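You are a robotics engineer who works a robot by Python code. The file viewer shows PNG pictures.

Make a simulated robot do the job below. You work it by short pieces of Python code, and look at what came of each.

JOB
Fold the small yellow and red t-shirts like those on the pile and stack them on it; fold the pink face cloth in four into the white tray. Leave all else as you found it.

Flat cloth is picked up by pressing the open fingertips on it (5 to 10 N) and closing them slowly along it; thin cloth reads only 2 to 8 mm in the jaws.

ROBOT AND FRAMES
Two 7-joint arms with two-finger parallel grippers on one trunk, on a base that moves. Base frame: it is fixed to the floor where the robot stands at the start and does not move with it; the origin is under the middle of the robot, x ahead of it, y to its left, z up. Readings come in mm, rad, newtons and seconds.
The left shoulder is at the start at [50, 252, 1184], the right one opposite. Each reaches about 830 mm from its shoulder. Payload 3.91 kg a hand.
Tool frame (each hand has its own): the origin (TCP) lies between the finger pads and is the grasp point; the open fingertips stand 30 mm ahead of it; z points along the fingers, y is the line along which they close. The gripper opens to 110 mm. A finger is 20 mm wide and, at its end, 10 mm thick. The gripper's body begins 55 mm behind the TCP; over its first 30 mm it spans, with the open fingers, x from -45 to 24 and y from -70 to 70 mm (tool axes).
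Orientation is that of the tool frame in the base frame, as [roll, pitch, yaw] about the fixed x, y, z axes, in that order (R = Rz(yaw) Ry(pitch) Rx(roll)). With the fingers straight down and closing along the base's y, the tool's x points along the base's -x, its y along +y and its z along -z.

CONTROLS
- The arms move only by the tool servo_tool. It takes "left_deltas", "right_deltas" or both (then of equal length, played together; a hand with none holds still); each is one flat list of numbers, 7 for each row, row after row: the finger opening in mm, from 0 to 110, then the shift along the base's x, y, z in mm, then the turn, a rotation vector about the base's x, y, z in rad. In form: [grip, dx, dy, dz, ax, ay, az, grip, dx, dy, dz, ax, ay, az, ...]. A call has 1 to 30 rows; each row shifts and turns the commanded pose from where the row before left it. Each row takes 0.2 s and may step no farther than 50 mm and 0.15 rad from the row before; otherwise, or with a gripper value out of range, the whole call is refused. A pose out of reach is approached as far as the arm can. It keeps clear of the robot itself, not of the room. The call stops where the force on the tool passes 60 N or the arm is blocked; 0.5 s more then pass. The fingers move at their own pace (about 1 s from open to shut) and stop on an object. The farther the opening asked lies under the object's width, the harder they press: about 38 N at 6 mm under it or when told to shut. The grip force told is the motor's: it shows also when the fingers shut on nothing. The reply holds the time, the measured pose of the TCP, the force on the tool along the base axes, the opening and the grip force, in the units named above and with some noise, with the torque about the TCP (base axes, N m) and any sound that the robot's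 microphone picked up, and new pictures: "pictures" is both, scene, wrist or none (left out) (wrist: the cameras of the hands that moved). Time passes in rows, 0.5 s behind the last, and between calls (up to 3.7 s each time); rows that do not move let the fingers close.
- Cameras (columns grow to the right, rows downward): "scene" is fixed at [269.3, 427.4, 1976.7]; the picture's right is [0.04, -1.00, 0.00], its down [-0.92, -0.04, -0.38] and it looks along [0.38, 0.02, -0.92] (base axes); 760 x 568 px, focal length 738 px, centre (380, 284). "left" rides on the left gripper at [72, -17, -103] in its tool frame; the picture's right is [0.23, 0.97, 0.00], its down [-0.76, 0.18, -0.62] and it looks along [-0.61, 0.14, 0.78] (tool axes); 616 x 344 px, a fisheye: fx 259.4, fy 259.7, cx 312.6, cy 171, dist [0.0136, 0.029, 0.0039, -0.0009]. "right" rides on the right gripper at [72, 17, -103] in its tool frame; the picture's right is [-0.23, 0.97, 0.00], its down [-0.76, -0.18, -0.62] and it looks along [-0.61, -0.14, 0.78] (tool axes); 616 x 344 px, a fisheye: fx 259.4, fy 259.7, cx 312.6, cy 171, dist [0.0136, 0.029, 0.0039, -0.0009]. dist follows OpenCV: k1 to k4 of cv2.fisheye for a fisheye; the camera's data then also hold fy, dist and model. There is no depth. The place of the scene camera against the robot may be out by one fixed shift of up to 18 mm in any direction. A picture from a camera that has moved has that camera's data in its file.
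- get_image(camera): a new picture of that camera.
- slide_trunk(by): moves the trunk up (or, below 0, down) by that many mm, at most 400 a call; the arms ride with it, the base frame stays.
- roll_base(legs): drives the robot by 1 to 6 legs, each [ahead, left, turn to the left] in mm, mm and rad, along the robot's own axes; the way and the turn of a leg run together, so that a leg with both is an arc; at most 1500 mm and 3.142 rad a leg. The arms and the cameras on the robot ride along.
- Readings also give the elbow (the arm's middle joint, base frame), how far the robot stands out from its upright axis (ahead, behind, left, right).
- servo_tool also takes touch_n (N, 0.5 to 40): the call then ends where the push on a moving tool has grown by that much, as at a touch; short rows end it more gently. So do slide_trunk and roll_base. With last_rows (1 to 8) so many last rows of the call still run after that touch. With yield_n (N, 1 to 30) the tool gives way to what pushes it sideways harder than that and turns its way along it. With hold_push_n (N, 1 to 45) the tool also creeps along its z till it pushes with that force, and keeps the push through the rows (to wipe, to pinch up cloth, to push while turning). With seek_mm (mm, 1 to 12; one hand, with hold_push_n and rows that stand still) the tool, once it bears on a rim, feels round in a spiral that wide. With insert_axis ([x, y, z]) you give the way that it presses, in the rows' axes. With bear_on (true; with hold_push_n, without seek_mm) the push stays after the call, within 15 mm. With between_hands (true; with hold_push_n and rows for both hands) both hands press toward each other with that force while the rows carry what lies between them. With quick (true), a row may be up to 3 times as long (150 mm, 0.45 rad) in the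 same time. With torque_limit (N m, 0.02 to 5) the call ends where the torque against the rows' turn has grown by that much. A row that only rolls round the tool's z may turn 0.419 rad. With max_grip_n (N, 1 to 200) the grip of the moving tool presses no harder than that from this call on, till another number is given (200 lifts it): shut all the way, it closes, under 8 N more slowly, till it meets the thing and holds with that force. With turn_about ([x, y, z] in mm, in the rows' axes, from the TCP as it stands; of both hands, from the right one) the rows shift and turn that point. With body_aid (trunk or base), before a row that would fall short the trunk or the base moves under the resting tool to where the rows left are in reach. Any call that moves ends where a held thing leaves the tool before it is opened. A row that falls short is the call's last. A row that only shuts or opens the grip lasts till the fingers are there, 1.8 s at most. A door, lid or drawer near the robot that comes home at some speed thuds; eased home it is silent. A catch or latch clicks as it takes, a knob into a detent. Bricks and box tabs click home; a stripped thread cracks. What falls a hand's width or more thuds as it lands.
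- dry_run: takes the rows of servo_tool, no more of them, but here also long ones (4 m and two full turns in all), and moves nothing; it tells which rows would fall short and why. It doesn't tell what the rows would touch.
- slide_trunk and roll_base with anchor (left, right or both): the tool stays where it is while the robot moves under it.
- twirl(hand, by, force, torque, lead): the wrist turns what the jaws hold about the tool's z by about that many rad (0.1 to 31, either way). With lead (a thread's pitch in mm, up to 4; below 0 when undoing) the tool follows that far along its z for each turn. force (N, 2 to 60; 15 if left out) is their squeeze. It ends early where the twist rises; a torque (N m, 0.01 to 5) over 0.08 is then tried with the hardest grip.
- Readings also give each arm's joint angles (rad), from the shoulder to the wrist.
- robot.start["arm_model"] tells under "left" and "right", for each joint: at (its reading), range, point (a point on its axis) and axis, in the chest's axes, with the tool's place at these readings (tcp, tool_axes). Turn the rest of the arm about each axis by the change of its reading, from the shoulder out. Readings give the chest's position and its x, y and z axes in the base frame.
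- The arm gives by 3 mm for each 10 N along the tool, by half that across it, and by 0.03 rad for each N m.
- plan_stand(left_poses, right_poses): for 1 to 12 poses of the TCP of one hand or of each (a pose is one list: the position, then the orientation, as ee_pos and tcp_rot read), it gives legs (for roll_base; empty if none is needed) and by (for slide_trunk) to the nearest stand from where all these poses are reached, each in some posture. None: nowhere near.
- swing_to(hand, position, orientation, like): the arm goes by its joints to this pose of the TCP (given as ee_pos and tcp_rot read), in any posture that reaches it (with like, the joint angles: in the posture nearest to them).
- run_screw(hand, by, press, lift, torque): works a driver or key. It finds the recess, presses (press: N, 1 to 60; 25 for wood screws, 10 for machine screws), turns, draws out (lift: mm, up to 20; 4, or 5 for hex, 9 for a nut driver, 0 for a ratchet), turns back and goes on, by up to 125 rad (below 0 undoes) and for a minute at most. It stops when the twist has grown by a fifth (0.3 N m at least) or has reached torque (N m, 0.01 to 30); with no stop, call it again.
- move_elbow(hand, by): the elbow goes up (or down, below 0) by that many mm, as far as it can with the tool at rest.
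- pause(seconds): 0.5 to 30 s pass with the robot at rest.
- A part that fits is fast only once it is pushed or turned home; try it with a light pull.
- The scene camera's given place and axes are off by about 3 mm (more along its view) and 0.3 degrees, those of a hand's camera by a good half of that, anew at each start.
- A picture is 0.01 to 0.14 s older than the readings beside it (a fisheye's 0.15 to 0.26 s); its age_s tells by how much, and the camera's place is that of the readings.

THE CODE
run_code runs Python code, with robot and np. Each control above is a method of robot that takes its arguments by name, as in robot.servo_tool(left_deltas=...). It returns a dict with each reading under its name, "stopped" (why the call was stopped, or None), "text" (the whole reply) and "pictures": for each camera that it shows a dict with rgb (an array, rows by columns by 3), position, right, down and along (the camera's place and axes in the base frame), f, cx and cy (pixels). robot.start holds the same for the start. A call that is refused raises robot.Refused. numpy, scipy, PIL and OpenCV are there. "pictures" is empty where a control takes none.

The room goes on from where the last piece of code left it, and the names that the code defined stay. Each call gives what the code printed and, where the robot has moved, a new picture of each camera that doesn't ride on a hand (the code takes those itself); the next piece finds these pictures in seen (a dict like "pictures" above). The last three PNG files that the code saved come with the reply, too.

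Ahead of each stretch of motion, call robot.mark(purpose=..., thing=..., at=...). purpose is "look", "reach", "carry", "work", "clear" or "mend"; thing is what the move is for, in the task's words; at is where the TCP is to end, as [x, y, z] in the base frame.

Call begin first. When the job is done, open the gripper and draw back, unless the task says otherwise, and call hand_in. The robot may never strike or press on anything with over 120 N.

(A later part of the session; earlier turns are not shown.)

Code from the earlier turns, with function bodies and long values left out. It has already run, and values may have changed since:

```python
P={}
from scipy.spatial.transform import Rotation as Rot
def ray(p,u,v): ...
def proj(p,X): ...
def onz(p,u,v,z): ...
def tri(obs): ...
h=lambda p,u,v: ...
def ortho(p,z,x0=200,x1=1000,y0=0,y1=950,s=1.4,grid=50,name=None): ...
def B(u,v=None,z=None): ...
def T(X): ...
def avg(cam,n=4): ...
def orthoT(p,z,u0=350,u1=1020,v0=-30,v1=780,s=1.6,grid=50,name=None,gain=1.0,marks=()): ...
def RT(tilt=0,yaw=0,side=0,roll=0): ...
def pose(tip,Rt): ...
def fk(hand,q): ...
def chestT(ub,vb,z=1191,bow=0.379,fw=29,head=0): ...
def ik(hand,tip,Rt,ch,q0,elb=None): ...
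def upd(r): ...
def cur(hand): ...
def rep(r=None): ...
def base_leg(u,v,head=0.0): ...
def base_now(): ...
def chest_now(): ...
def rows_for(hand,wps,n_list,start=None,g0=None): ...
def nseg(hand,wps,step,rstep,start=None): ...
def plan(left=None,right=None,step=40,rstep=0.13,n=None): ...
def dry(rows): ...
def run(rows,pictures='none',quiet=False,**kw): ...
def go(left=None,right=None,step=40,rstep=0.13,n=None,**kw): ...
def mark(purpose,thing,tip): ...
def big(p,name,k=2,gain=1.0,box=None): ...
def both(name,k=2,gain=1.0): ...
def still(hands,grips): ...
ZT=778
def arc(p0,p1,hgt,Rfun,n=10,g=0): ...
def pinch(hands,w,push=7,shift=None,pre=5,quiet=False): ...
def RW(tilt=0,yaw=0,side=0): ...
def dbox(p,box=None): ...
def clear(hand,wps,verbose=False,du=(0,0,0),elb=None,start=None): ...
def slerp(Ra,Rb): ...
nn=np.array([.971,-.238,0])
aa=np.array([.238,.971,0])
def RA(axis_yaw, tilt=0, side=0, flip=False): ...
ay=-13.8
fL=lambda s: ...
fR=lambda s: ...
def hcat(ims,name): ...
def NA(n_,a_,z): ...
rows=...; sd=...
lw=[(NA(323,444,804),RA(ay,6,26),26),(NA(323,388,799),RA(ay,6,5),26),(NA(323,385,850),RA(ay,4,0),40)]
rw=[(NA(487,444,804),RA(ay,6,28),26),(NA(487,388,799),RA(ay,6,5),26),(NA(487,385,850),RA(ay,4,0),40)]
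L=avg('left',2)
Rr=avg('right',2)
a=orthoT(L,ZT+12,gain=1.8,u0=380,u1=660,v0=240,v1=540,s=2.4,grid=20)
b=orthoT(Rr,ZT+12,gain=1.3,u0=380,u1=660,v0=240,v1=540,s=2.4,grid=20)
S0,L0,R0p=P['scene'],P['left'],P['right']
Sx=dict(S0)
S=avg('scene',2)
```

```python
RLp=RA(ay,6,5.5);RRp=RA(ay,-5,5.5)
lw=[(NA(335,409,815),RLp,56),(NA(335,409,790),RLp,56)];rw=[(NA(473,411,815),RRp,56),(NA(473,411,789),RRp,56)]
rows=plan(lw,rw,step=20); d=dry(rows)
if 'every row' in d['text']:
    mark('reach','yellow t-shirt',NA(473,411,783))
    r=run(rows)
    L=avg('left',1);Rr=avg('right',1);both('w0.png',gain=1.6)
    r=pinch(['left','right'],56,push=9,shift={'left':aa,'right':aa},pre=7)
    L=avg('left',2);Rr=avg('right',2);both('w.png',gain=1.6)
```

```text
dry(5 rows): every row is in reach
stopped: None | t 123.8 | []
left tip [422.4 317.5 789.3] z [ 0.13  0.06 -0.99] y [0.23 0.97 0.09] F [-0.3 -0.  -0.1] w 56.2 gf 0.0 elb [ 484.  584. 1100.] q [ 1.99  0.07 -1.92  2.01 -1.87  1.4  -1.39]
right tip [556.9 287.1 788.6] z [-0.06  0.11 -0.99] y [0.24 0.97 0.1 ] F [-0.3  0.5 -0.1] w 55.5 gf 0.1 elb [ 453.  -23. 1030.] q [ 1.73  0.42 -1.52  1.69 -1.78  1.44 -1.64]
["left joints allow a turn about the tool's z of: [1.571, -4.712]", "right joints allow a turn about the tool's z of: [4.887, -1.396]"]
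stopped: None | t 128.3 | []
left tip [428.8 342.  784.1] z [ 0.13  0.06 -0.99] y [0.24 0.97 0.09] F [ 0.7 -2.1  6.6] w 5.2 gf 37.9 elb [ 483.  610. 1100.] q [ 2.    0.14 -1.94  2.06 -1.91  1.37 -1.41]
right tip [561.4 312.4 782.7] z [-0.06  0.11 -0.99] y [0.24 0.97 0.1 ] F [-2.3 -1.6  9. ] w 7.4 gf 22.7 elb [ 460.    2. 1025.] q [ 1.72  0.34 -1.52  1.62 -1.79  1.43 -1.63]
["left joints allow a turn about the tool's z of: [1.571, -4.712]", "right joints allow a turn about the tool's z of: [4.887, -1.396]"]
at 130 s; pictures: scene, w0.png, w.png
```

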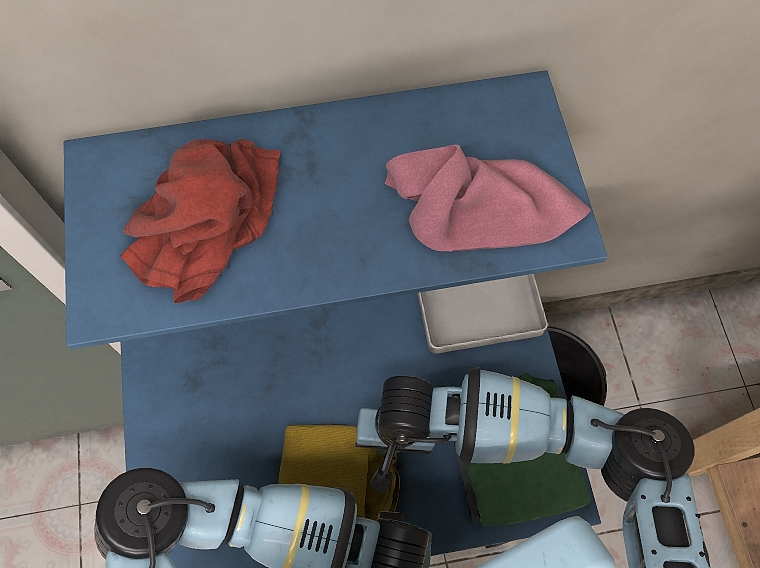

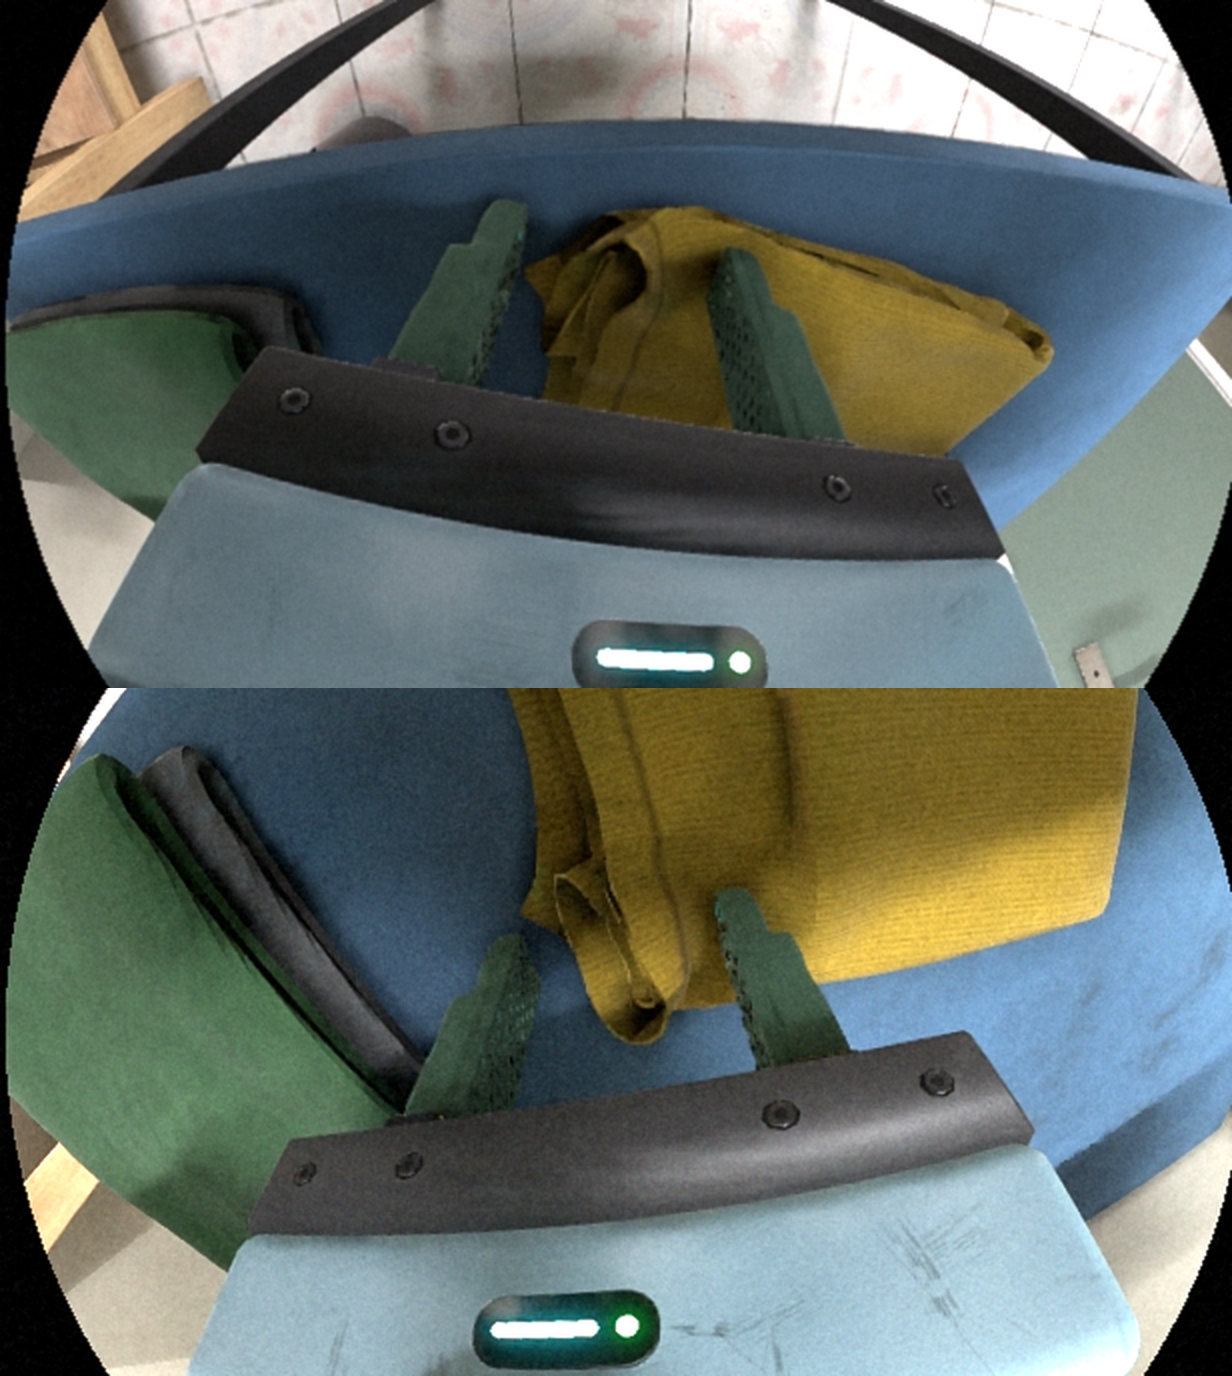

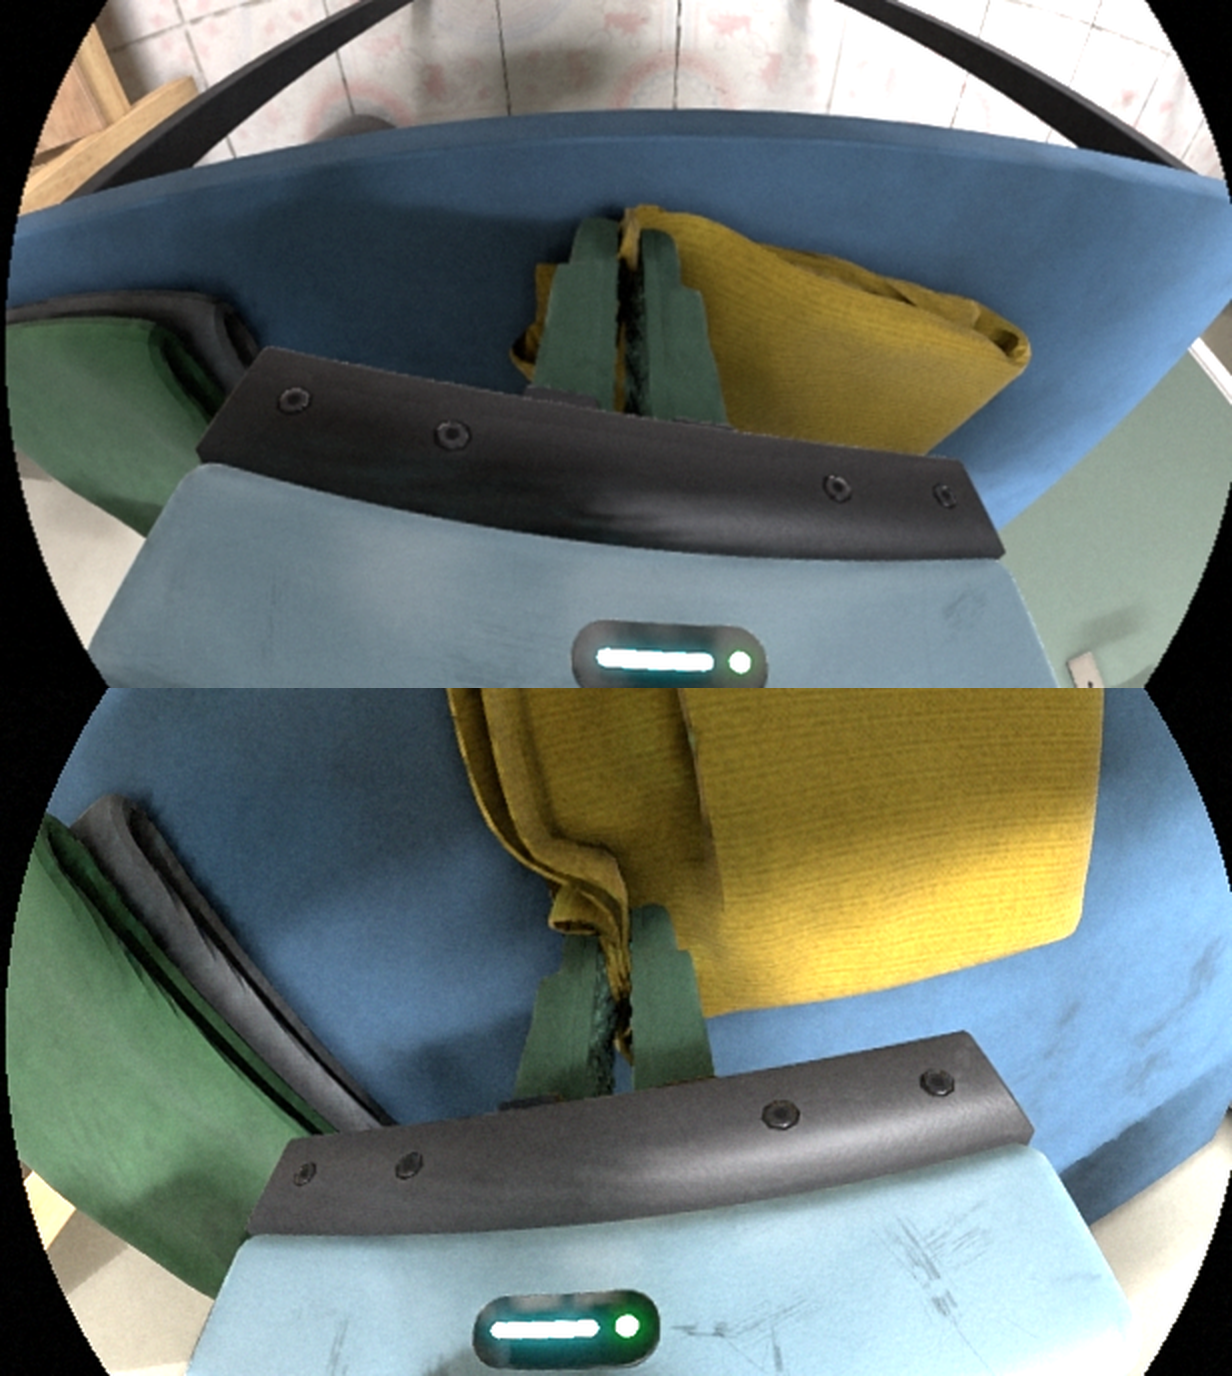

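```python
pl0=cur('left')[0];pr0=cur('right')[0]; print(pl0@nn,pr0@nn,pl0@aa,pr0@aa)
mark('carry','yellow t-shirt',[585,107,830])
lw=[(pl0+aa*4+[0,0,30],RA(ay,7,3),0),(pl0+aa*22+[0,0,80],RA(ay,8,0),0)]
rw=[(pr0+aa*4+[0,0,31],RA(ay,-5,3),0),(pr0+aa*22+[0,0,81],RA(ay,-4,0),0)]
r=go(lw,rw,step=18)
L=avg('left',2);Rr=avg('right',2);both('w.png',gain=1.6)
```

```text
335.0071084043271 470.74072398448953 434.12480036362757 436.96092624760905
stopped: None | t 131.5 | []
left tip [434.5 364.3 861.2] z [ 0.13 -0.02 -0.99] y [0.24 0.97 0.01] F [ 0.3 -0.3 -0.6] w 4.8 gf 37.3 elb [ 476.  663. 1144.] q [ 2.12  0.31 -1.8   2.22 -1.78  1.39 -1.45]
right tip [567.  334.  859.4] z [-0.07  0.02 -1.  ] y [0.24 0.97 0.  ] F [-0.8  0.4  0.1] w 6.7 gf 20.2 elb [ 479.   39. 1070.] q [ 1.86  0.23 -1.48  1.56 -1.68  1.62 -1.58]
["left joints allow a turn about the tool's z of: [1.571, -4.712]", "right joints allow a turn about the tool's z of: [4.712, -1.396]"]
at 133 s; pictures: scene, w.png
```

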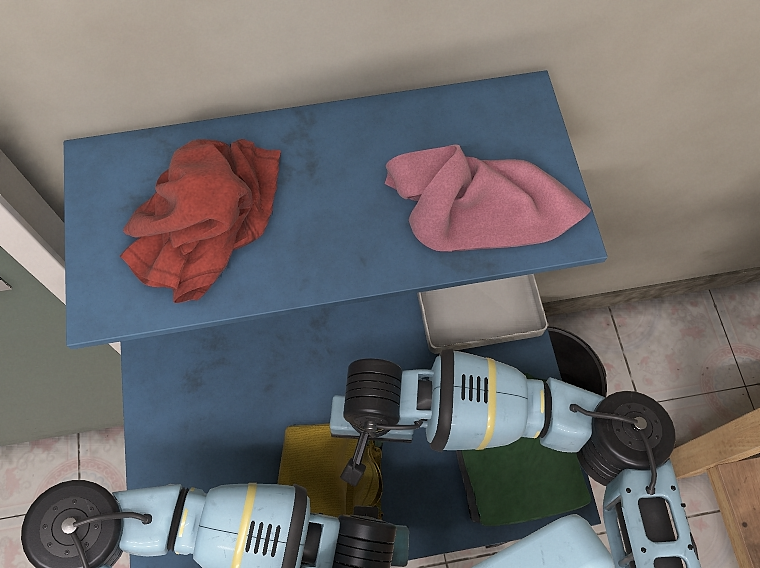

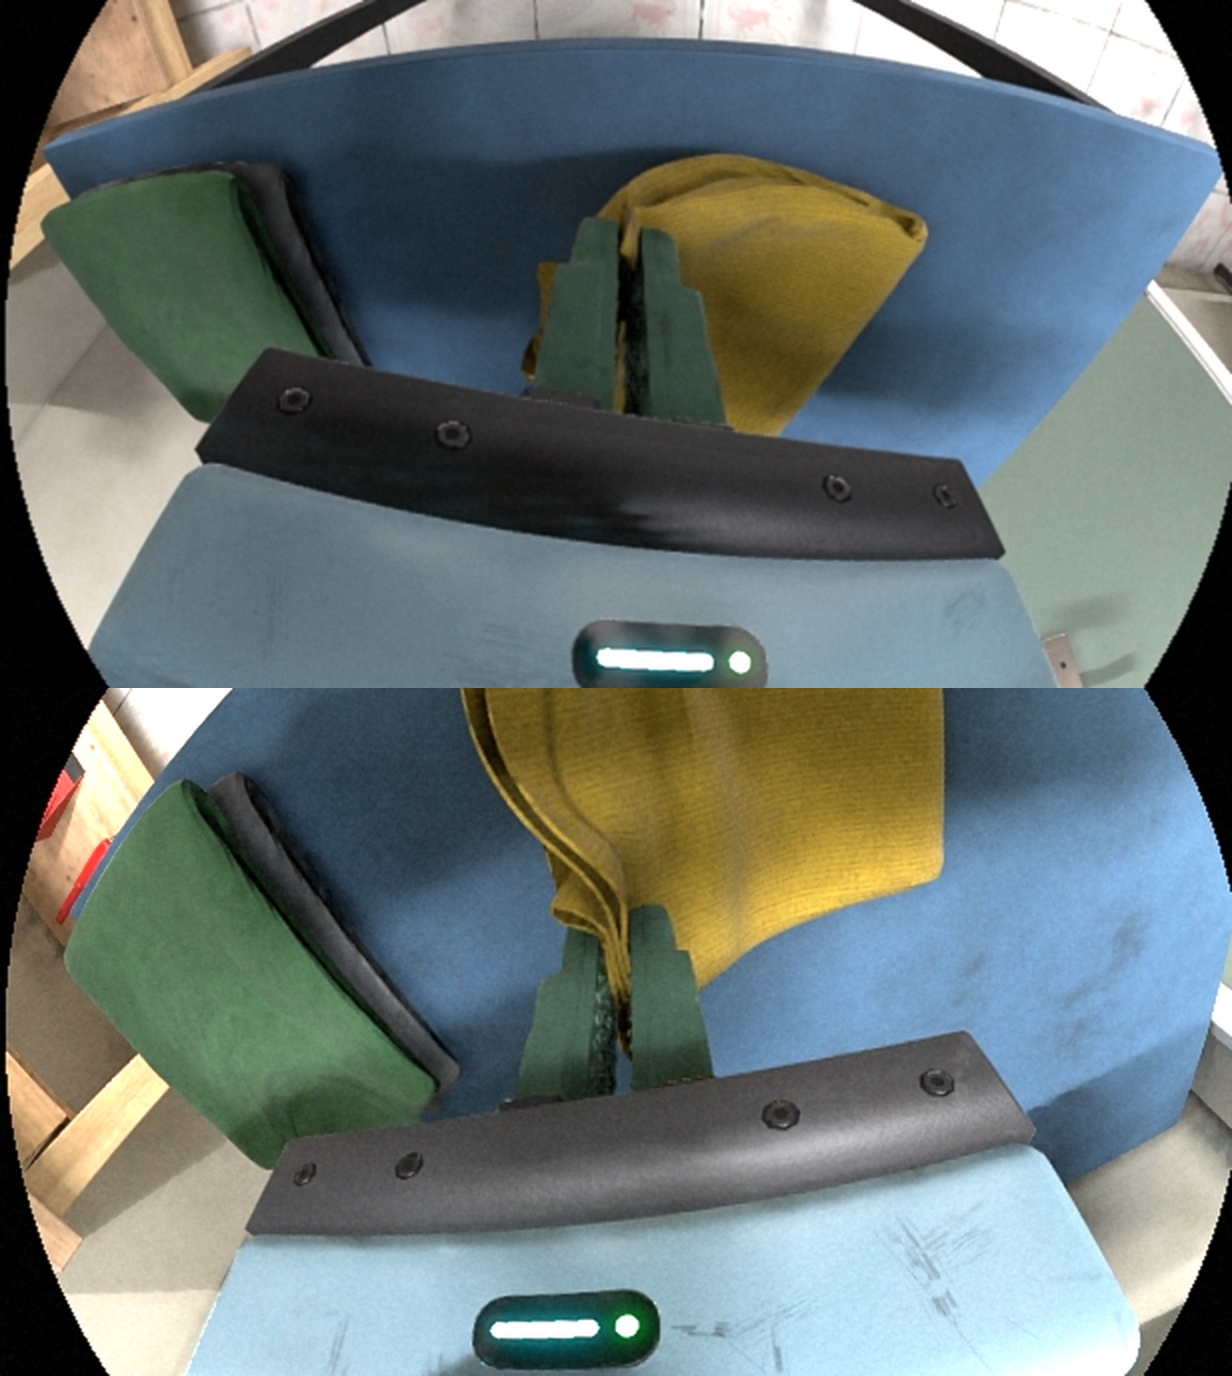

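```python
def pair(C,psi,half=68,side=0,tl=8,tr=-4,g=0):
    n_=np.array([np.cos(np.radians(psi)),np.sin(np.radians(psi)),0]); C=np.array(C,float)
    return (C-n_*half,RA(psi,tl,side),g),(C+n_*half,RA(psi,tr,side),g)
def pairs(lst):
    w=[pair(*a) if not isinstance(a,dict) else pair(**a) for a in lst]; return [x[0] for x in w],[x[1] for x in w]
C0=(cur('left')[0]+cur('right')[0])/2; print(C0)
lw,rw=pairs([(C0+aa*25+[0,0,70],ay),(C0+aa*45+[0,0,140],ay),([480,330,1005],-45),([425,235,1000],-90)])
clear('left',lw,True);clear('right',rw,True)
rows=plan(lw,rw,step=30,rstep=.11); d=dry(rows)
```

```text
[500.75 349.17 860.27]
[437. 373. 884.] clr 177 err 0.0 [ 2.16  0.35 -1.76  2.24 -1.72  1.4  -1.48] elb [ 472.  675. 1158.] wr [ 408.  379. 1102.]
[439. 381. 907.] clr 185 err 0.0 [ 2.2   0.39 -1.72  2.26 -1.66  1.42 -1.5 ] elb [ 467.  687. 1172.] wr [ 409.  388. 1125.]
[441. 390. 930.] clr 194 err 0.0 [ 2.24  0.42 -1.68  2.28 -1.6   1.44 -1.53] elb [ 460.  699. 1185.] wr [ 411.  397. 1148.]
[442. 396. 953.] clr 203 err 0.0 [ 2.28  0.45 -1.63  2.28 -1.53  1.47 -1.56] elb [ 455.  708. 1198.] wr [ 413.  403. 1171.]
[444. 402. 976.] clr 204 err 0.0 [ 2.32  0.48 -1.59  2.27 -1.46  1.49 -1.6 ] elb [ 448.  716. 1210.] wr [ 414.  410. 1194.]
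[ 445.  409. 1000.] clr 201 err 0.0 [ 2.35  0.5  -1.55  2.26 -1.4   1.52 -1.63] elb [ 441.  724. 1221.] wr [ 416.  416. 1218.]
[ 432.  378. 1005.] clr 191 err 0.0 [ 2.31  0.44 -1.49  2.24 -1.39  1.5  -2.12] elb [ 452.  705. 1212.] wr [ 410.  400. 1223.]
[ 430.  353. 1003.] clr 189 err 0.0 [ 2.28  0.38 -1.47  2.19 -1.39  1.5  -2.37] elb [ 461.  684. 1205.] wr [ 414.  380. 1221.]
[ 427.  329. 1002.] clr 190 err 0.0 [ 2.25  0.31 -1.46  2.12 -1.39  1.5  -2.62] elb [ 469.  662. 1198.] wr [ 419.  358. 1220.]
[ 425.  303. 1000.] clr 181 err 0.0 [ 2.22  0.23 -1.44  2.05 -1.38  1.5  -2.88] elb [ 475.  637. 1190.] wr [ 425.  334. 1218.]
left shelf clearance 177.0 ik err 0.0 body over table 186.0
[569. 342. 883.] clr 60 err 0.0 [ 1.9   0.2  -1.46  1.54 -1.65  1.65 -1.57] elb [ 482.   47. 1082.] wr [ 584.  338. 1102.]
[571. 349. 906.] clr 59 err 0.0 [ 1.93  0.18 -1.43  1.52 -1.62  1.68 -1.56] elb [ 484.   56. 1095.] wr [ 586.  345. 1126.]
[573. 357. 930.] clr 53 err 0.0 [ 1.97  0.15 -1.41  1.49 -1.59  1.71 -1.56] elb [ 486.   65. 1108.] wr [ 588.  354. 1150.]
[574. 364. 953.] clr 50 err 0.0 [ 2.01  0.13 -1.39  1.46 -1.56  1.75 -1.56] elb [ 487.   73. 1121.] wr [ 589.  360. 1173.]
[576. 370. 976.] clr 49 err 0.0 [ 2.05  0.1  -1.36  1.42 -1.53  1.78 -1.57] elb [ 487.   82. 1134.] wr [ 591.  366. 1196.]
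[ 577.  377. 1000.] clr 52 err 0.0 [ 2.09  0.07 -1.34  1.37 -1.51  1.81 -1.57] elb [ 487.   92. 1148.] wr [ 592.  373. 1220.]
[ 561.  345. 1002.] clr 59 err 0.0 [ 2.07  0.18 -1.33  1.54 -1.48  1.81 -1.34] elb [ 486.   54. 1145.] wr [ 575.  339. 1221.]
[ 545.  314. 1003.] clr 69 err 0.0 [ 2.07  0.29 -1.31  1.69 -1.46  1.8  -1.12] elb [ 480.   18. 1142.] wr [ 558.  305. 1223.]
[ 528.  282. 1005.] clr 82 err 0.0 [ 2.06  0.4  -1.3   1.83 -1.43  1.8  -0.9 ] elb [ 471.  -18. 1141.] wr [ 539.  271. 1224.]
[ 494.  244. 1003.] clr 116 err 0.0 [ 2.06  0.55 -1.28  2.03 -1.39  1.77 -0.58] elb [ 453.  -63. 1140.] wr [ 502.  231. 1223.]
[ 460.  206. 1002.] clr 156 err 0.0 [ 2.06  0.69 -1.27  2.21 -1.35  1.75 -0.28] elb [ 429. -105. 1141.] wr [ 464.  191. 1221.]
[ 425.  167. 1000.] clr 203 err 0.0 [ 2.07  0.85 -1.25  2.38 -1.31  1.72 -0.  ] elb [ 395. -146. 1144.] wr [ 425.  152. 1219.]
right shelf clearance 49.0 ik err 0.0 body over table 186.0
dry(19 rows): every row is in reach
at 137 s; pictures: scene
```

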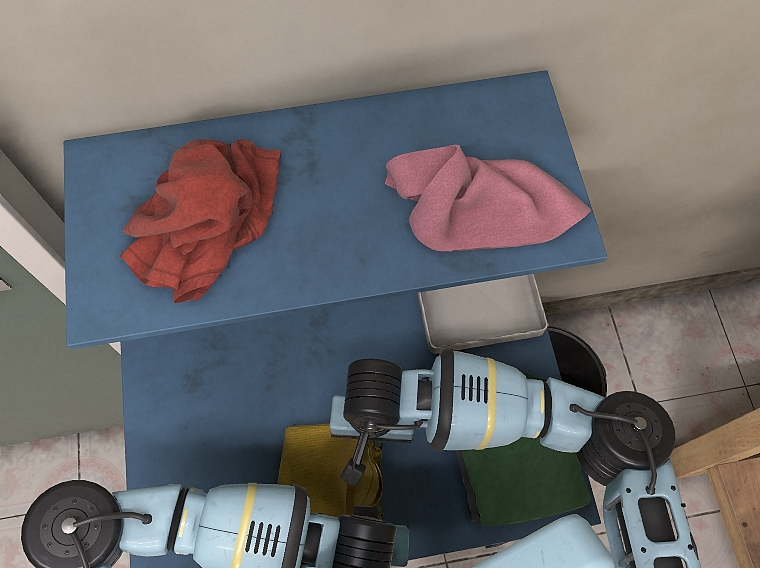

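```python
c0,Rc0=chest_now();(ub,vb),hd=base_now()
def chest_at(u,v,hdeg):
    Rz=Rot.from_euler('z',np.radians(hdeg)-hd).as_matrix()
    return np.array([u,v,0])+Rz@(c0-np.array([ub,vb,0])),Rz@Rc0
lay=[([420,107,1000],-90,68,0),([415,107,955],-90,68,0),([480,107,930],-90,68,-5),([545,107,880],-90,68,-10),([585,107,828],-90,68,-15),([650,107,826],-90,68,0)]
lwl,rwl=pairs(lay)
for u_,v_,h_ in [(120,340,-15),(120,360,-22),(130,380,-22),(130,400,-30),(120,340,-28),(140,360,-30)]:
    ch=chest_at(u_,v_,h_); s=''
    for hand,w,q in [('left',lwl,np.array([2.2,.2,-1.44,2.0,-1.38,1.5,-2.5])),('right',rwl,np.array([2.07,.6,-1.25,2.3,-1.3,1.7,0]))]:
        es=[];q7=[];q2=[]
        for p,R,g in w:
            q,e,pts=ik(hand,p,R,ch,q); es.append(round(e));q7.append(round(q[6],2));q2.append(round(q[1],2))
        s+=f' {hand} err{es}'+(f' q7{np.array(q7)} q2{np.array(q2)}' if hand=='left' else f' elb{pts[3].round()}')
    print(u_,v_,h_,s)
```

```text
120 340 -15  left err[0, 0, 0, 12, 43, 38] q7[-2.57 -2.53 -2.79 -2.98 -2.98 -2.98] q2[0.07 0.07 0.16 0.19 0.2  0.13] right err[0, 0, 0, 0, 0, 0] elb[ 376. -117. 1061.]
120 360 -22  left err[0, 0, 0, 0, 31, 27] q7[-2.49 -2.45 -2.71 -2.98 -2.98 -2.98] q2[0.14 0.14 0.25 0.29 0.31 0.25] right err[0, 0, 0, 0, 0, 0] elb[ 358.  -76. 1065.]
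130 380 -22  left err[0, 0, 0, 0, 28, 25] q7[-2.48 -2.44 -2.69 -2.97 -2.98 -2.98] q2[0.08 0.07 0.18 0.24 0.25 0.2 ] right err[0, 0, 0, 0, 0, 0] elb[ 357.  -71. 1063.]
130 400 -30  left err[0, 0, 0, 0, 16, 13] q7[-2.39 -2.35 -2.6  -2.88 -2.98 -2.98] q2[0.17 0.16 0.3  0.37 0.39 0.35] right err[0, 0, 0, 0, 0, 0] elb[ 344.  -12. 1071.]
120 340 -28  left err[0, 0, 0, 0, 20, 16] q7[-2.38 -2.34 -2.62 -2.9  -2.98 -2.98] q2[0.3  0.29 0.44 0.51 0.51 0.46] right err[0, 0, 0, 0, 0, 0] elb[ 353.  -56. 1070.]
140 360 -30  left err[0, 0, 0, 0, 8, 5] q7[-2.31 -2.27 -2.54 -2.82 -2.98 -2.98] q2[0.25 0.24 0.4  0.49 0.5  0.46] right err[0, 0, 0, 0, 0, 0] elb[ 352.  -55. 1067.]
at 137 s; pictures: none, as the robot has not moved
```

```python
tu,tv,th_=120,340,-22
Rz=Rot.from_euler('z',np.radians(th_)-hd).as_matrix()
Cpre=np.array([ub,vb,0])+Rz.T@(np.array([420,107,1005])-np.array([tu,tv,0])); psi_pre=-90-(th_-np.degrees(hd)); print(Cpre,psi_pre)
lw,rw=pairs([(C0+aa*25+[0,0,70],ay),(C0+aa*40+[0,0,140],ay-3),(Cpre,psi_pre)])
clear('right',rw)
rows=plan(lw,rw,step=30,rstep=.11); d=dry(rows)
if 'every row' in d['text']:
    r=run(rows)
    r=upd(robot.roll_base(legs=[base_leg(tu,tv,np.radians(th_))])); rep(r); print(base_now())
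    L=avg('left',2);Rr=avg('right',2);both('w.png',gain=1.5)
```

```text
[ 454.85  231.94 1005.  ] -67.6562253229215
right shelf clearance 49.0 ik err 0.0 body over table 186.0
dry(15 rows): every row is in reach
stopped: None | t 142.4 | []
left tip [ 429.1  295.9 1003.7] z [ 0.05 -0.13 -0.99] y [ 0.93  0.38 -0.01] F [ 0.4 -0.3 -0.3] w 4.8 gf 38.1 elb [ 474.  627. 1205.] q [ 2.27  0.2  -1.47  2.04 -1.39  1.49 -2.48]
right tip [ 481.3  169.7 1004.1] z [-0.03  0.06 -1.  ] y [ 0.92  0.38 -0.01] F [-0.7  1.2 -0.4] w 6.7 gf 20.4 elb [ 407. -132. 1150.] q [ 2.1   0.8  -1.31  2.16 -1.33  1.74 -0.56]
["left joints allow a turn about the tool's z of: [0.524, -5.76]", "right joints allow a turn about the tool's z of: [3.665, -2.443]"]
stopped: None | t 144.3 | []
left tip [ 419.7  175.6 1003.9] z [-0.01 -0.14 -0.99] y [ 1.   -0.   -0.01] F [ 0.1 -0.1 -0.4] w 4.8 gf 37.7 elb [ 587.  465. 1205.] q [ 2.27  0.2  -1.47  2.04 -1.39  1.49 -2.48]
right tip [ 419.6   38.9 1004.4] z [-0.01  0.07 -1.  ] y [ 1.    0.   -0.01] F [-0.3  1.  -0.2] w 6.7 gf 20.2 elb [ 236. -213. 1150.] q [ 2.1   0.8  -1.31  2.16 -1.33  1.74 -0.56]
(array([116.6, 344. ]), np.float64(-0.385))
at 145 s; pictures: scene, w.png
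```

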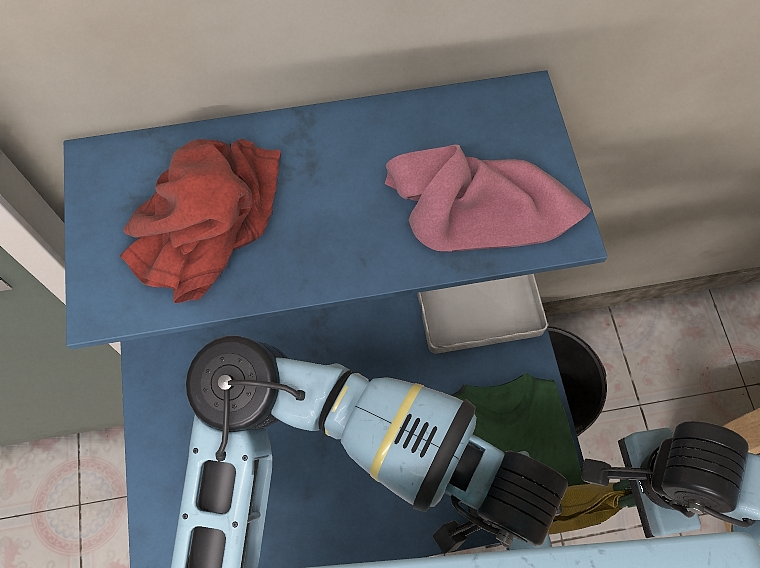

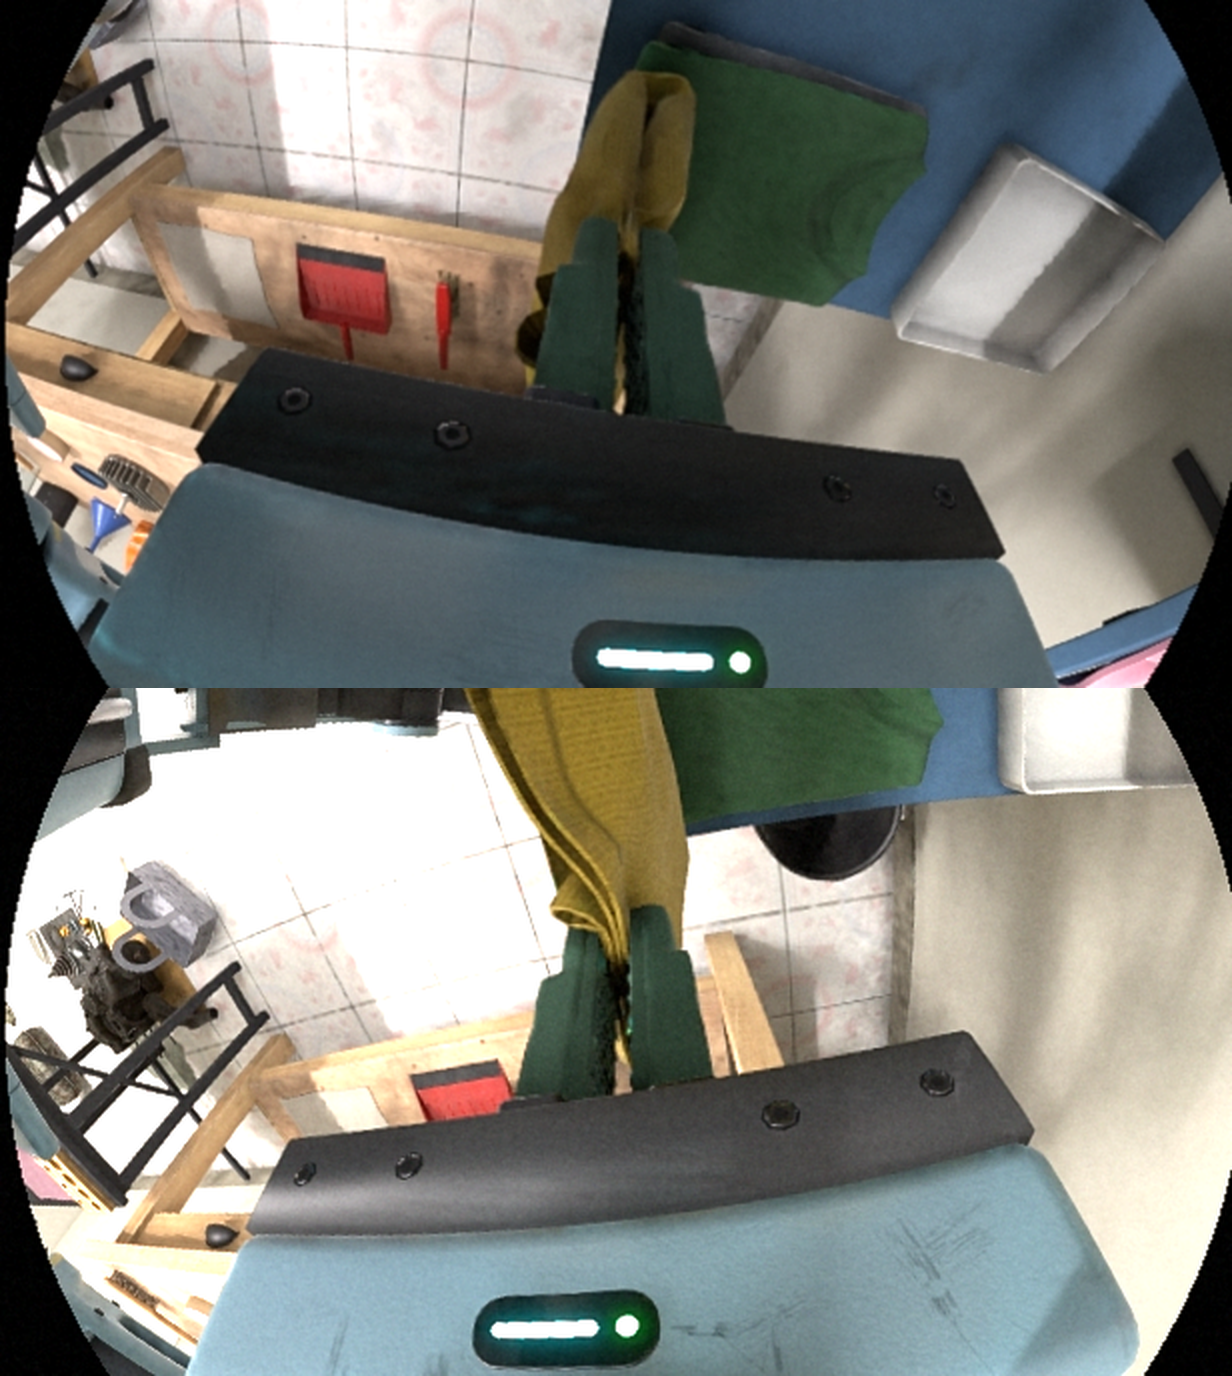

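```python
def laydown(pts,lag,half=68,tl=8,tr=-4):
    lw=[];rw=[]
    for (C,side),lg in zip(pts,lag):
        a,b=pair(C,-90,half,side,tl,tr)
        lw.append((a[0],Rot.from_euler('z',lg,degrees=True).as_matrix()@a[1],0)); rw.append(b)
    return lw,rw
pts=[([414,109,972],0),([455,109,955],0),([505,109,915],-4),([550,109,865],-8),([580,109,826],-12)]
for lg in [6,10,15]:
    lw,rw=laydown(pts,[0,0,lg*.3,lg*.7,lg])
    rows=plan(lw,rw,step=20); d=dry(rows)
    if 'every row' in d['text']: break
clear('left',lw,True);clear('right',rw)
```

```text
dry(16 rows): every row is in reach
[414. 177. 972.] clr 78 err 0.0 [ 2.23  0.2  -1.53  2.08 -1.47  1.45 -2.43] elb [ 590.  461. 1189.] wr [ 414.  208. 1190.]
[455. 177. 955.] clr 64 err 0.0 [ 2.19  0.26 -1.57  2.02 -1.51  1.43 -2.56] elb [ 597.  481. 1175.] wr [ 455.  208. 1173.]
[472. 177. 942.] clr 55 err 0.0 [ 2.16  0.29 -1.58  1.99 -1.52  1.41 -2.61] elb [ 600.  490. 1164.] wr [ 476.  208. 1160.]
[488. 177. 929.] clr 49 err 0.0 [ 2.13  0.31 -1.6   1.95 -1.52  1.4  -2.67] elb [ 603.  498. 1153.] wr [ 497.  208. 1146.]
[505. 177. 915.] clr 44 err 0.0 [ 2.1   0.33 -1.61  1.9  -1.53  1.38 -2.73] elb [ 604.  505. 1143.] wr [ 519.  208. 1132.]
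[520. 177. 898.] clr 40 err 0.0 [ 2.06  0.35 -1.63  1.85 -1.54  1.36 -2.78] elb [ 605.  509. 1131.] wr [ 539.  209. 1115.]
[535. 177. 882.] clr 39 err 0.0 [ 2.03  0.36 -1.64  1.8  -1.54  1.34 -2.83] elb [ 606.  513. 1120.] wr [ 558.  209. 1098.]
[550. 177. 865.] clr 39 err 0.0 [ 2.    0.37 -1.65  1.73 -1.54  1.32 -2.89] elb [ 605.  516. 1109.] wr [ 578.  210. 1081.]
[580. 177. 826.] clr 41 err 5.8 [ 1.87  0.37 -1.59  1.6  -1.57  1.32 -2.98] elb [ 601.  519. 1070.] wr [ 616.  213. 1040.]
left shelf clearance 39.0 ik err 5.8 body over table 111.0
right shelf clearance 33.0 ik err 0.0 body over table 113.0
at 145 s; pictures: scene
```

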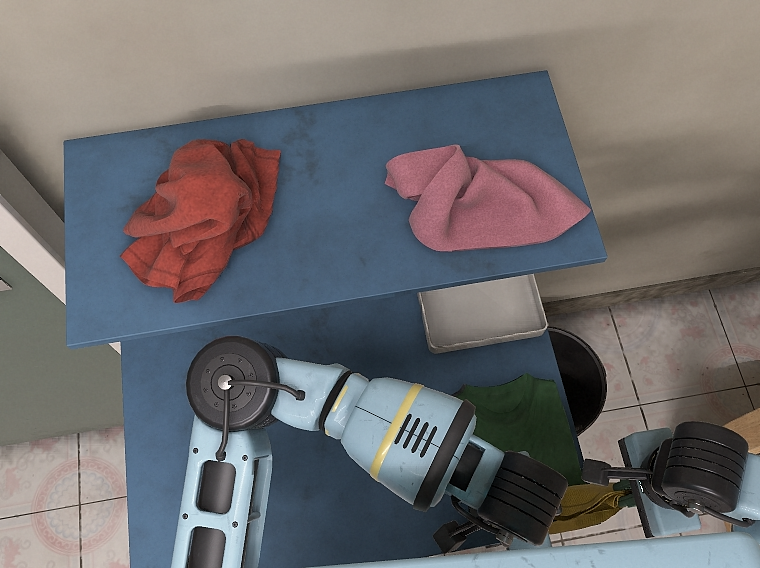

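```python
r=run(rows)
S=avg('scene',2);L=avg('left',2);Rr=avg('right',2);both('w.png',gain=1.5)
a=orthoT(L,815,gain=1.6,u0=380,u1=700,v0=-20,v1=240,s=2.5,grid=20);b=orthoT(S,815,gain=1.5,u0=380,u1=700,v0=-20,v1=240,s=2.5,grid=20);hcat([a,b],'a.png')
```

```text
stopped: None | t 148.9 | []
left tip [578.6 177.9 829.3] z [-0.19 -0.17 -0.97] y [ 0.97  0.11 -0.21] F [-2.7 -2.2  6.3] w 4.8 gf 37.8 elb [ 604.  519. 1087.] q [ 1.92  0.38 -1.66  1.59 -1.5   1.26 -3.01]
right tip [578.5  41.3 828.8] z [-0.21  0.07 -0.98] y [ 0.98  0.   -0.21] F [-2.   1.9  7.4] w 6.7 gf 20.8 elb [ 349. -109. 1070.] q [ 1.86  0.33 -1.53  1.26 -1.56  1.64 -1.02]
["left joints allow a turn about the tool's z of: [0.0, -6.109]", "right joints allow a turn about the tool's z of: [4.014, -1.92]"]
at 149 s; pictures: scene, w.png, a.png
```

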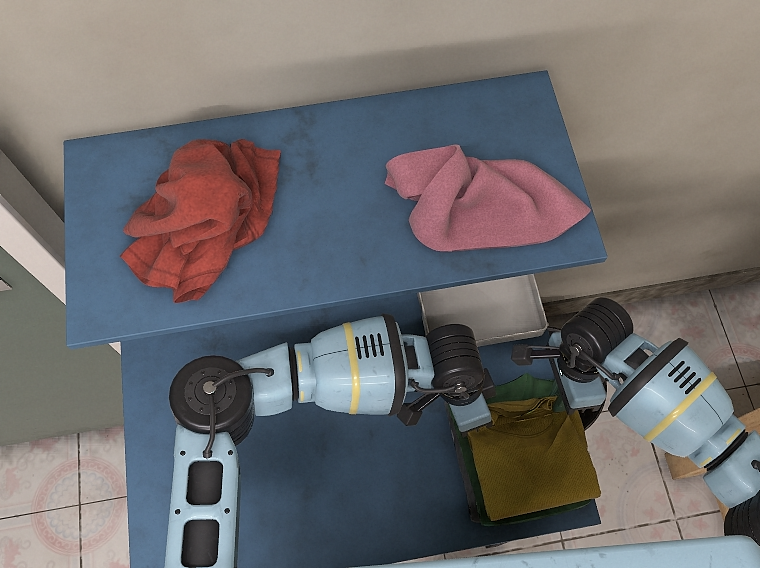

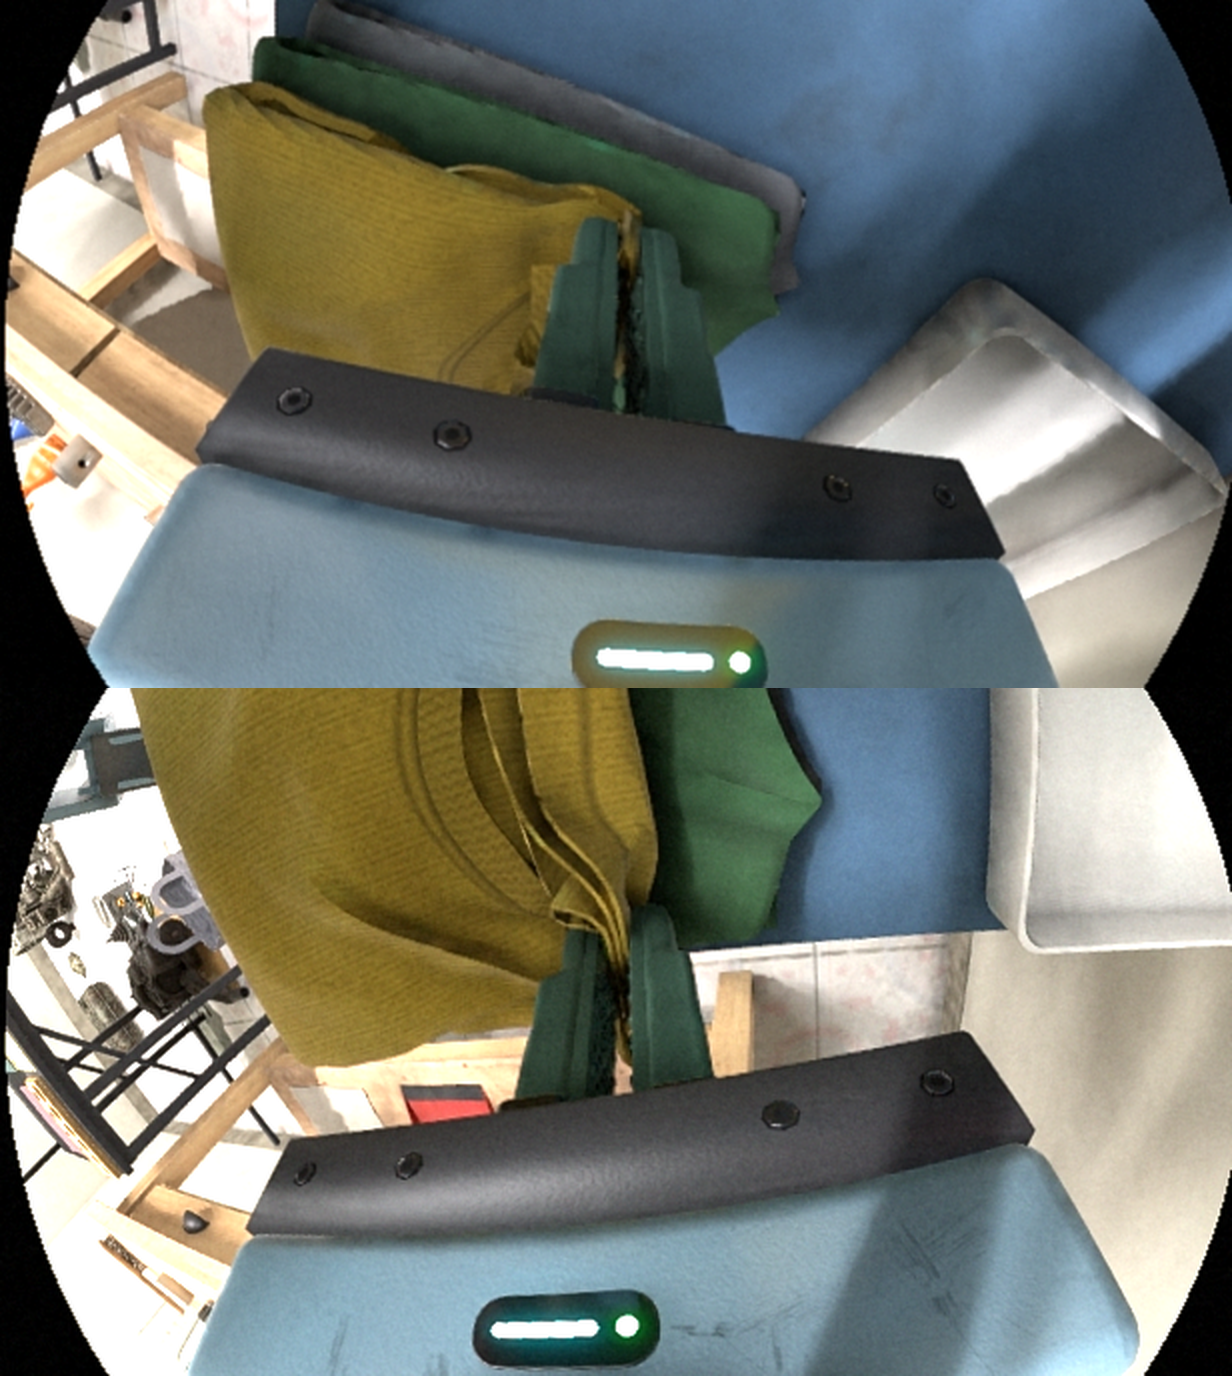

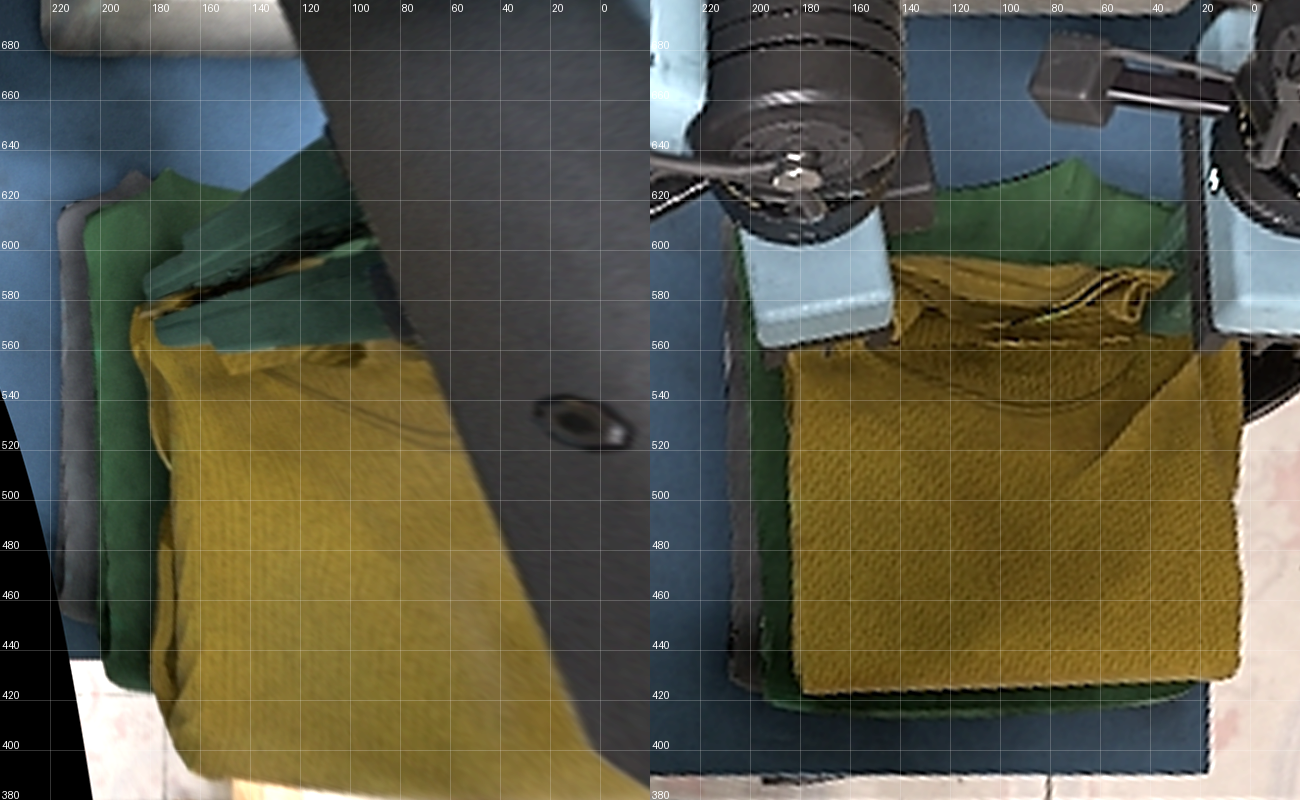

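```python
pl0,Rl=cur('left');pr0,Rr_=cur('right')
Rl=Rot.from_euler('z',4,degrees=True).as_matrix()@Rl
r=go(left=[(pl0+[0,0,14],Rl,0),(pl0+[0,17,12],Rl,0)],right=[(pr0+[0,0,14],None,0),(pr0+[0,17,12],None,0)],step=6)
S=avg('scene',2);L=avg('left',2)
a=orthoT(L,832,gain=1.6,u0=380,u1=700,v0=-20,v1=240,s=2.5,grid=20);b=orthoT(S,832,gain=1.5,u0=380,u1=700,v0=-20,v1=240,s=2.5,grid=20);hcat([a,b],'a.png')
```

```text
stopped: None | t 150.6 | []
left tip [579.9 193.2 838.1] z [-0.18 -0.17 -0.97] y [ 0.96  0.17 -0.21] F [-0.2 -1.   0.3] w 4.8 gf 38.0 elb [ 606.  538. 1092.] q [ 1.94  0.43 -1.66  1.66 -1.5   1.27 -2.94]
right tip [579.8  57.3 838.2] z [-0.2   0.07 -0.98] y [ 0.98  0.   -0.2 ] F [-0.   0.4  0.5] w 6.7 gf 19.6 elb [ 354. -105. 1074.] q [ 1.87  0.31 -1.52  1.29 -1.55  1.65 -0.97]
["left joints allow a turn about the tool's z of: [0.0, -5.934]", "right joints allow a turn about the tool's z of: [4.014, -1.92]"]
at 151 s; pictures: scene, a.png
```

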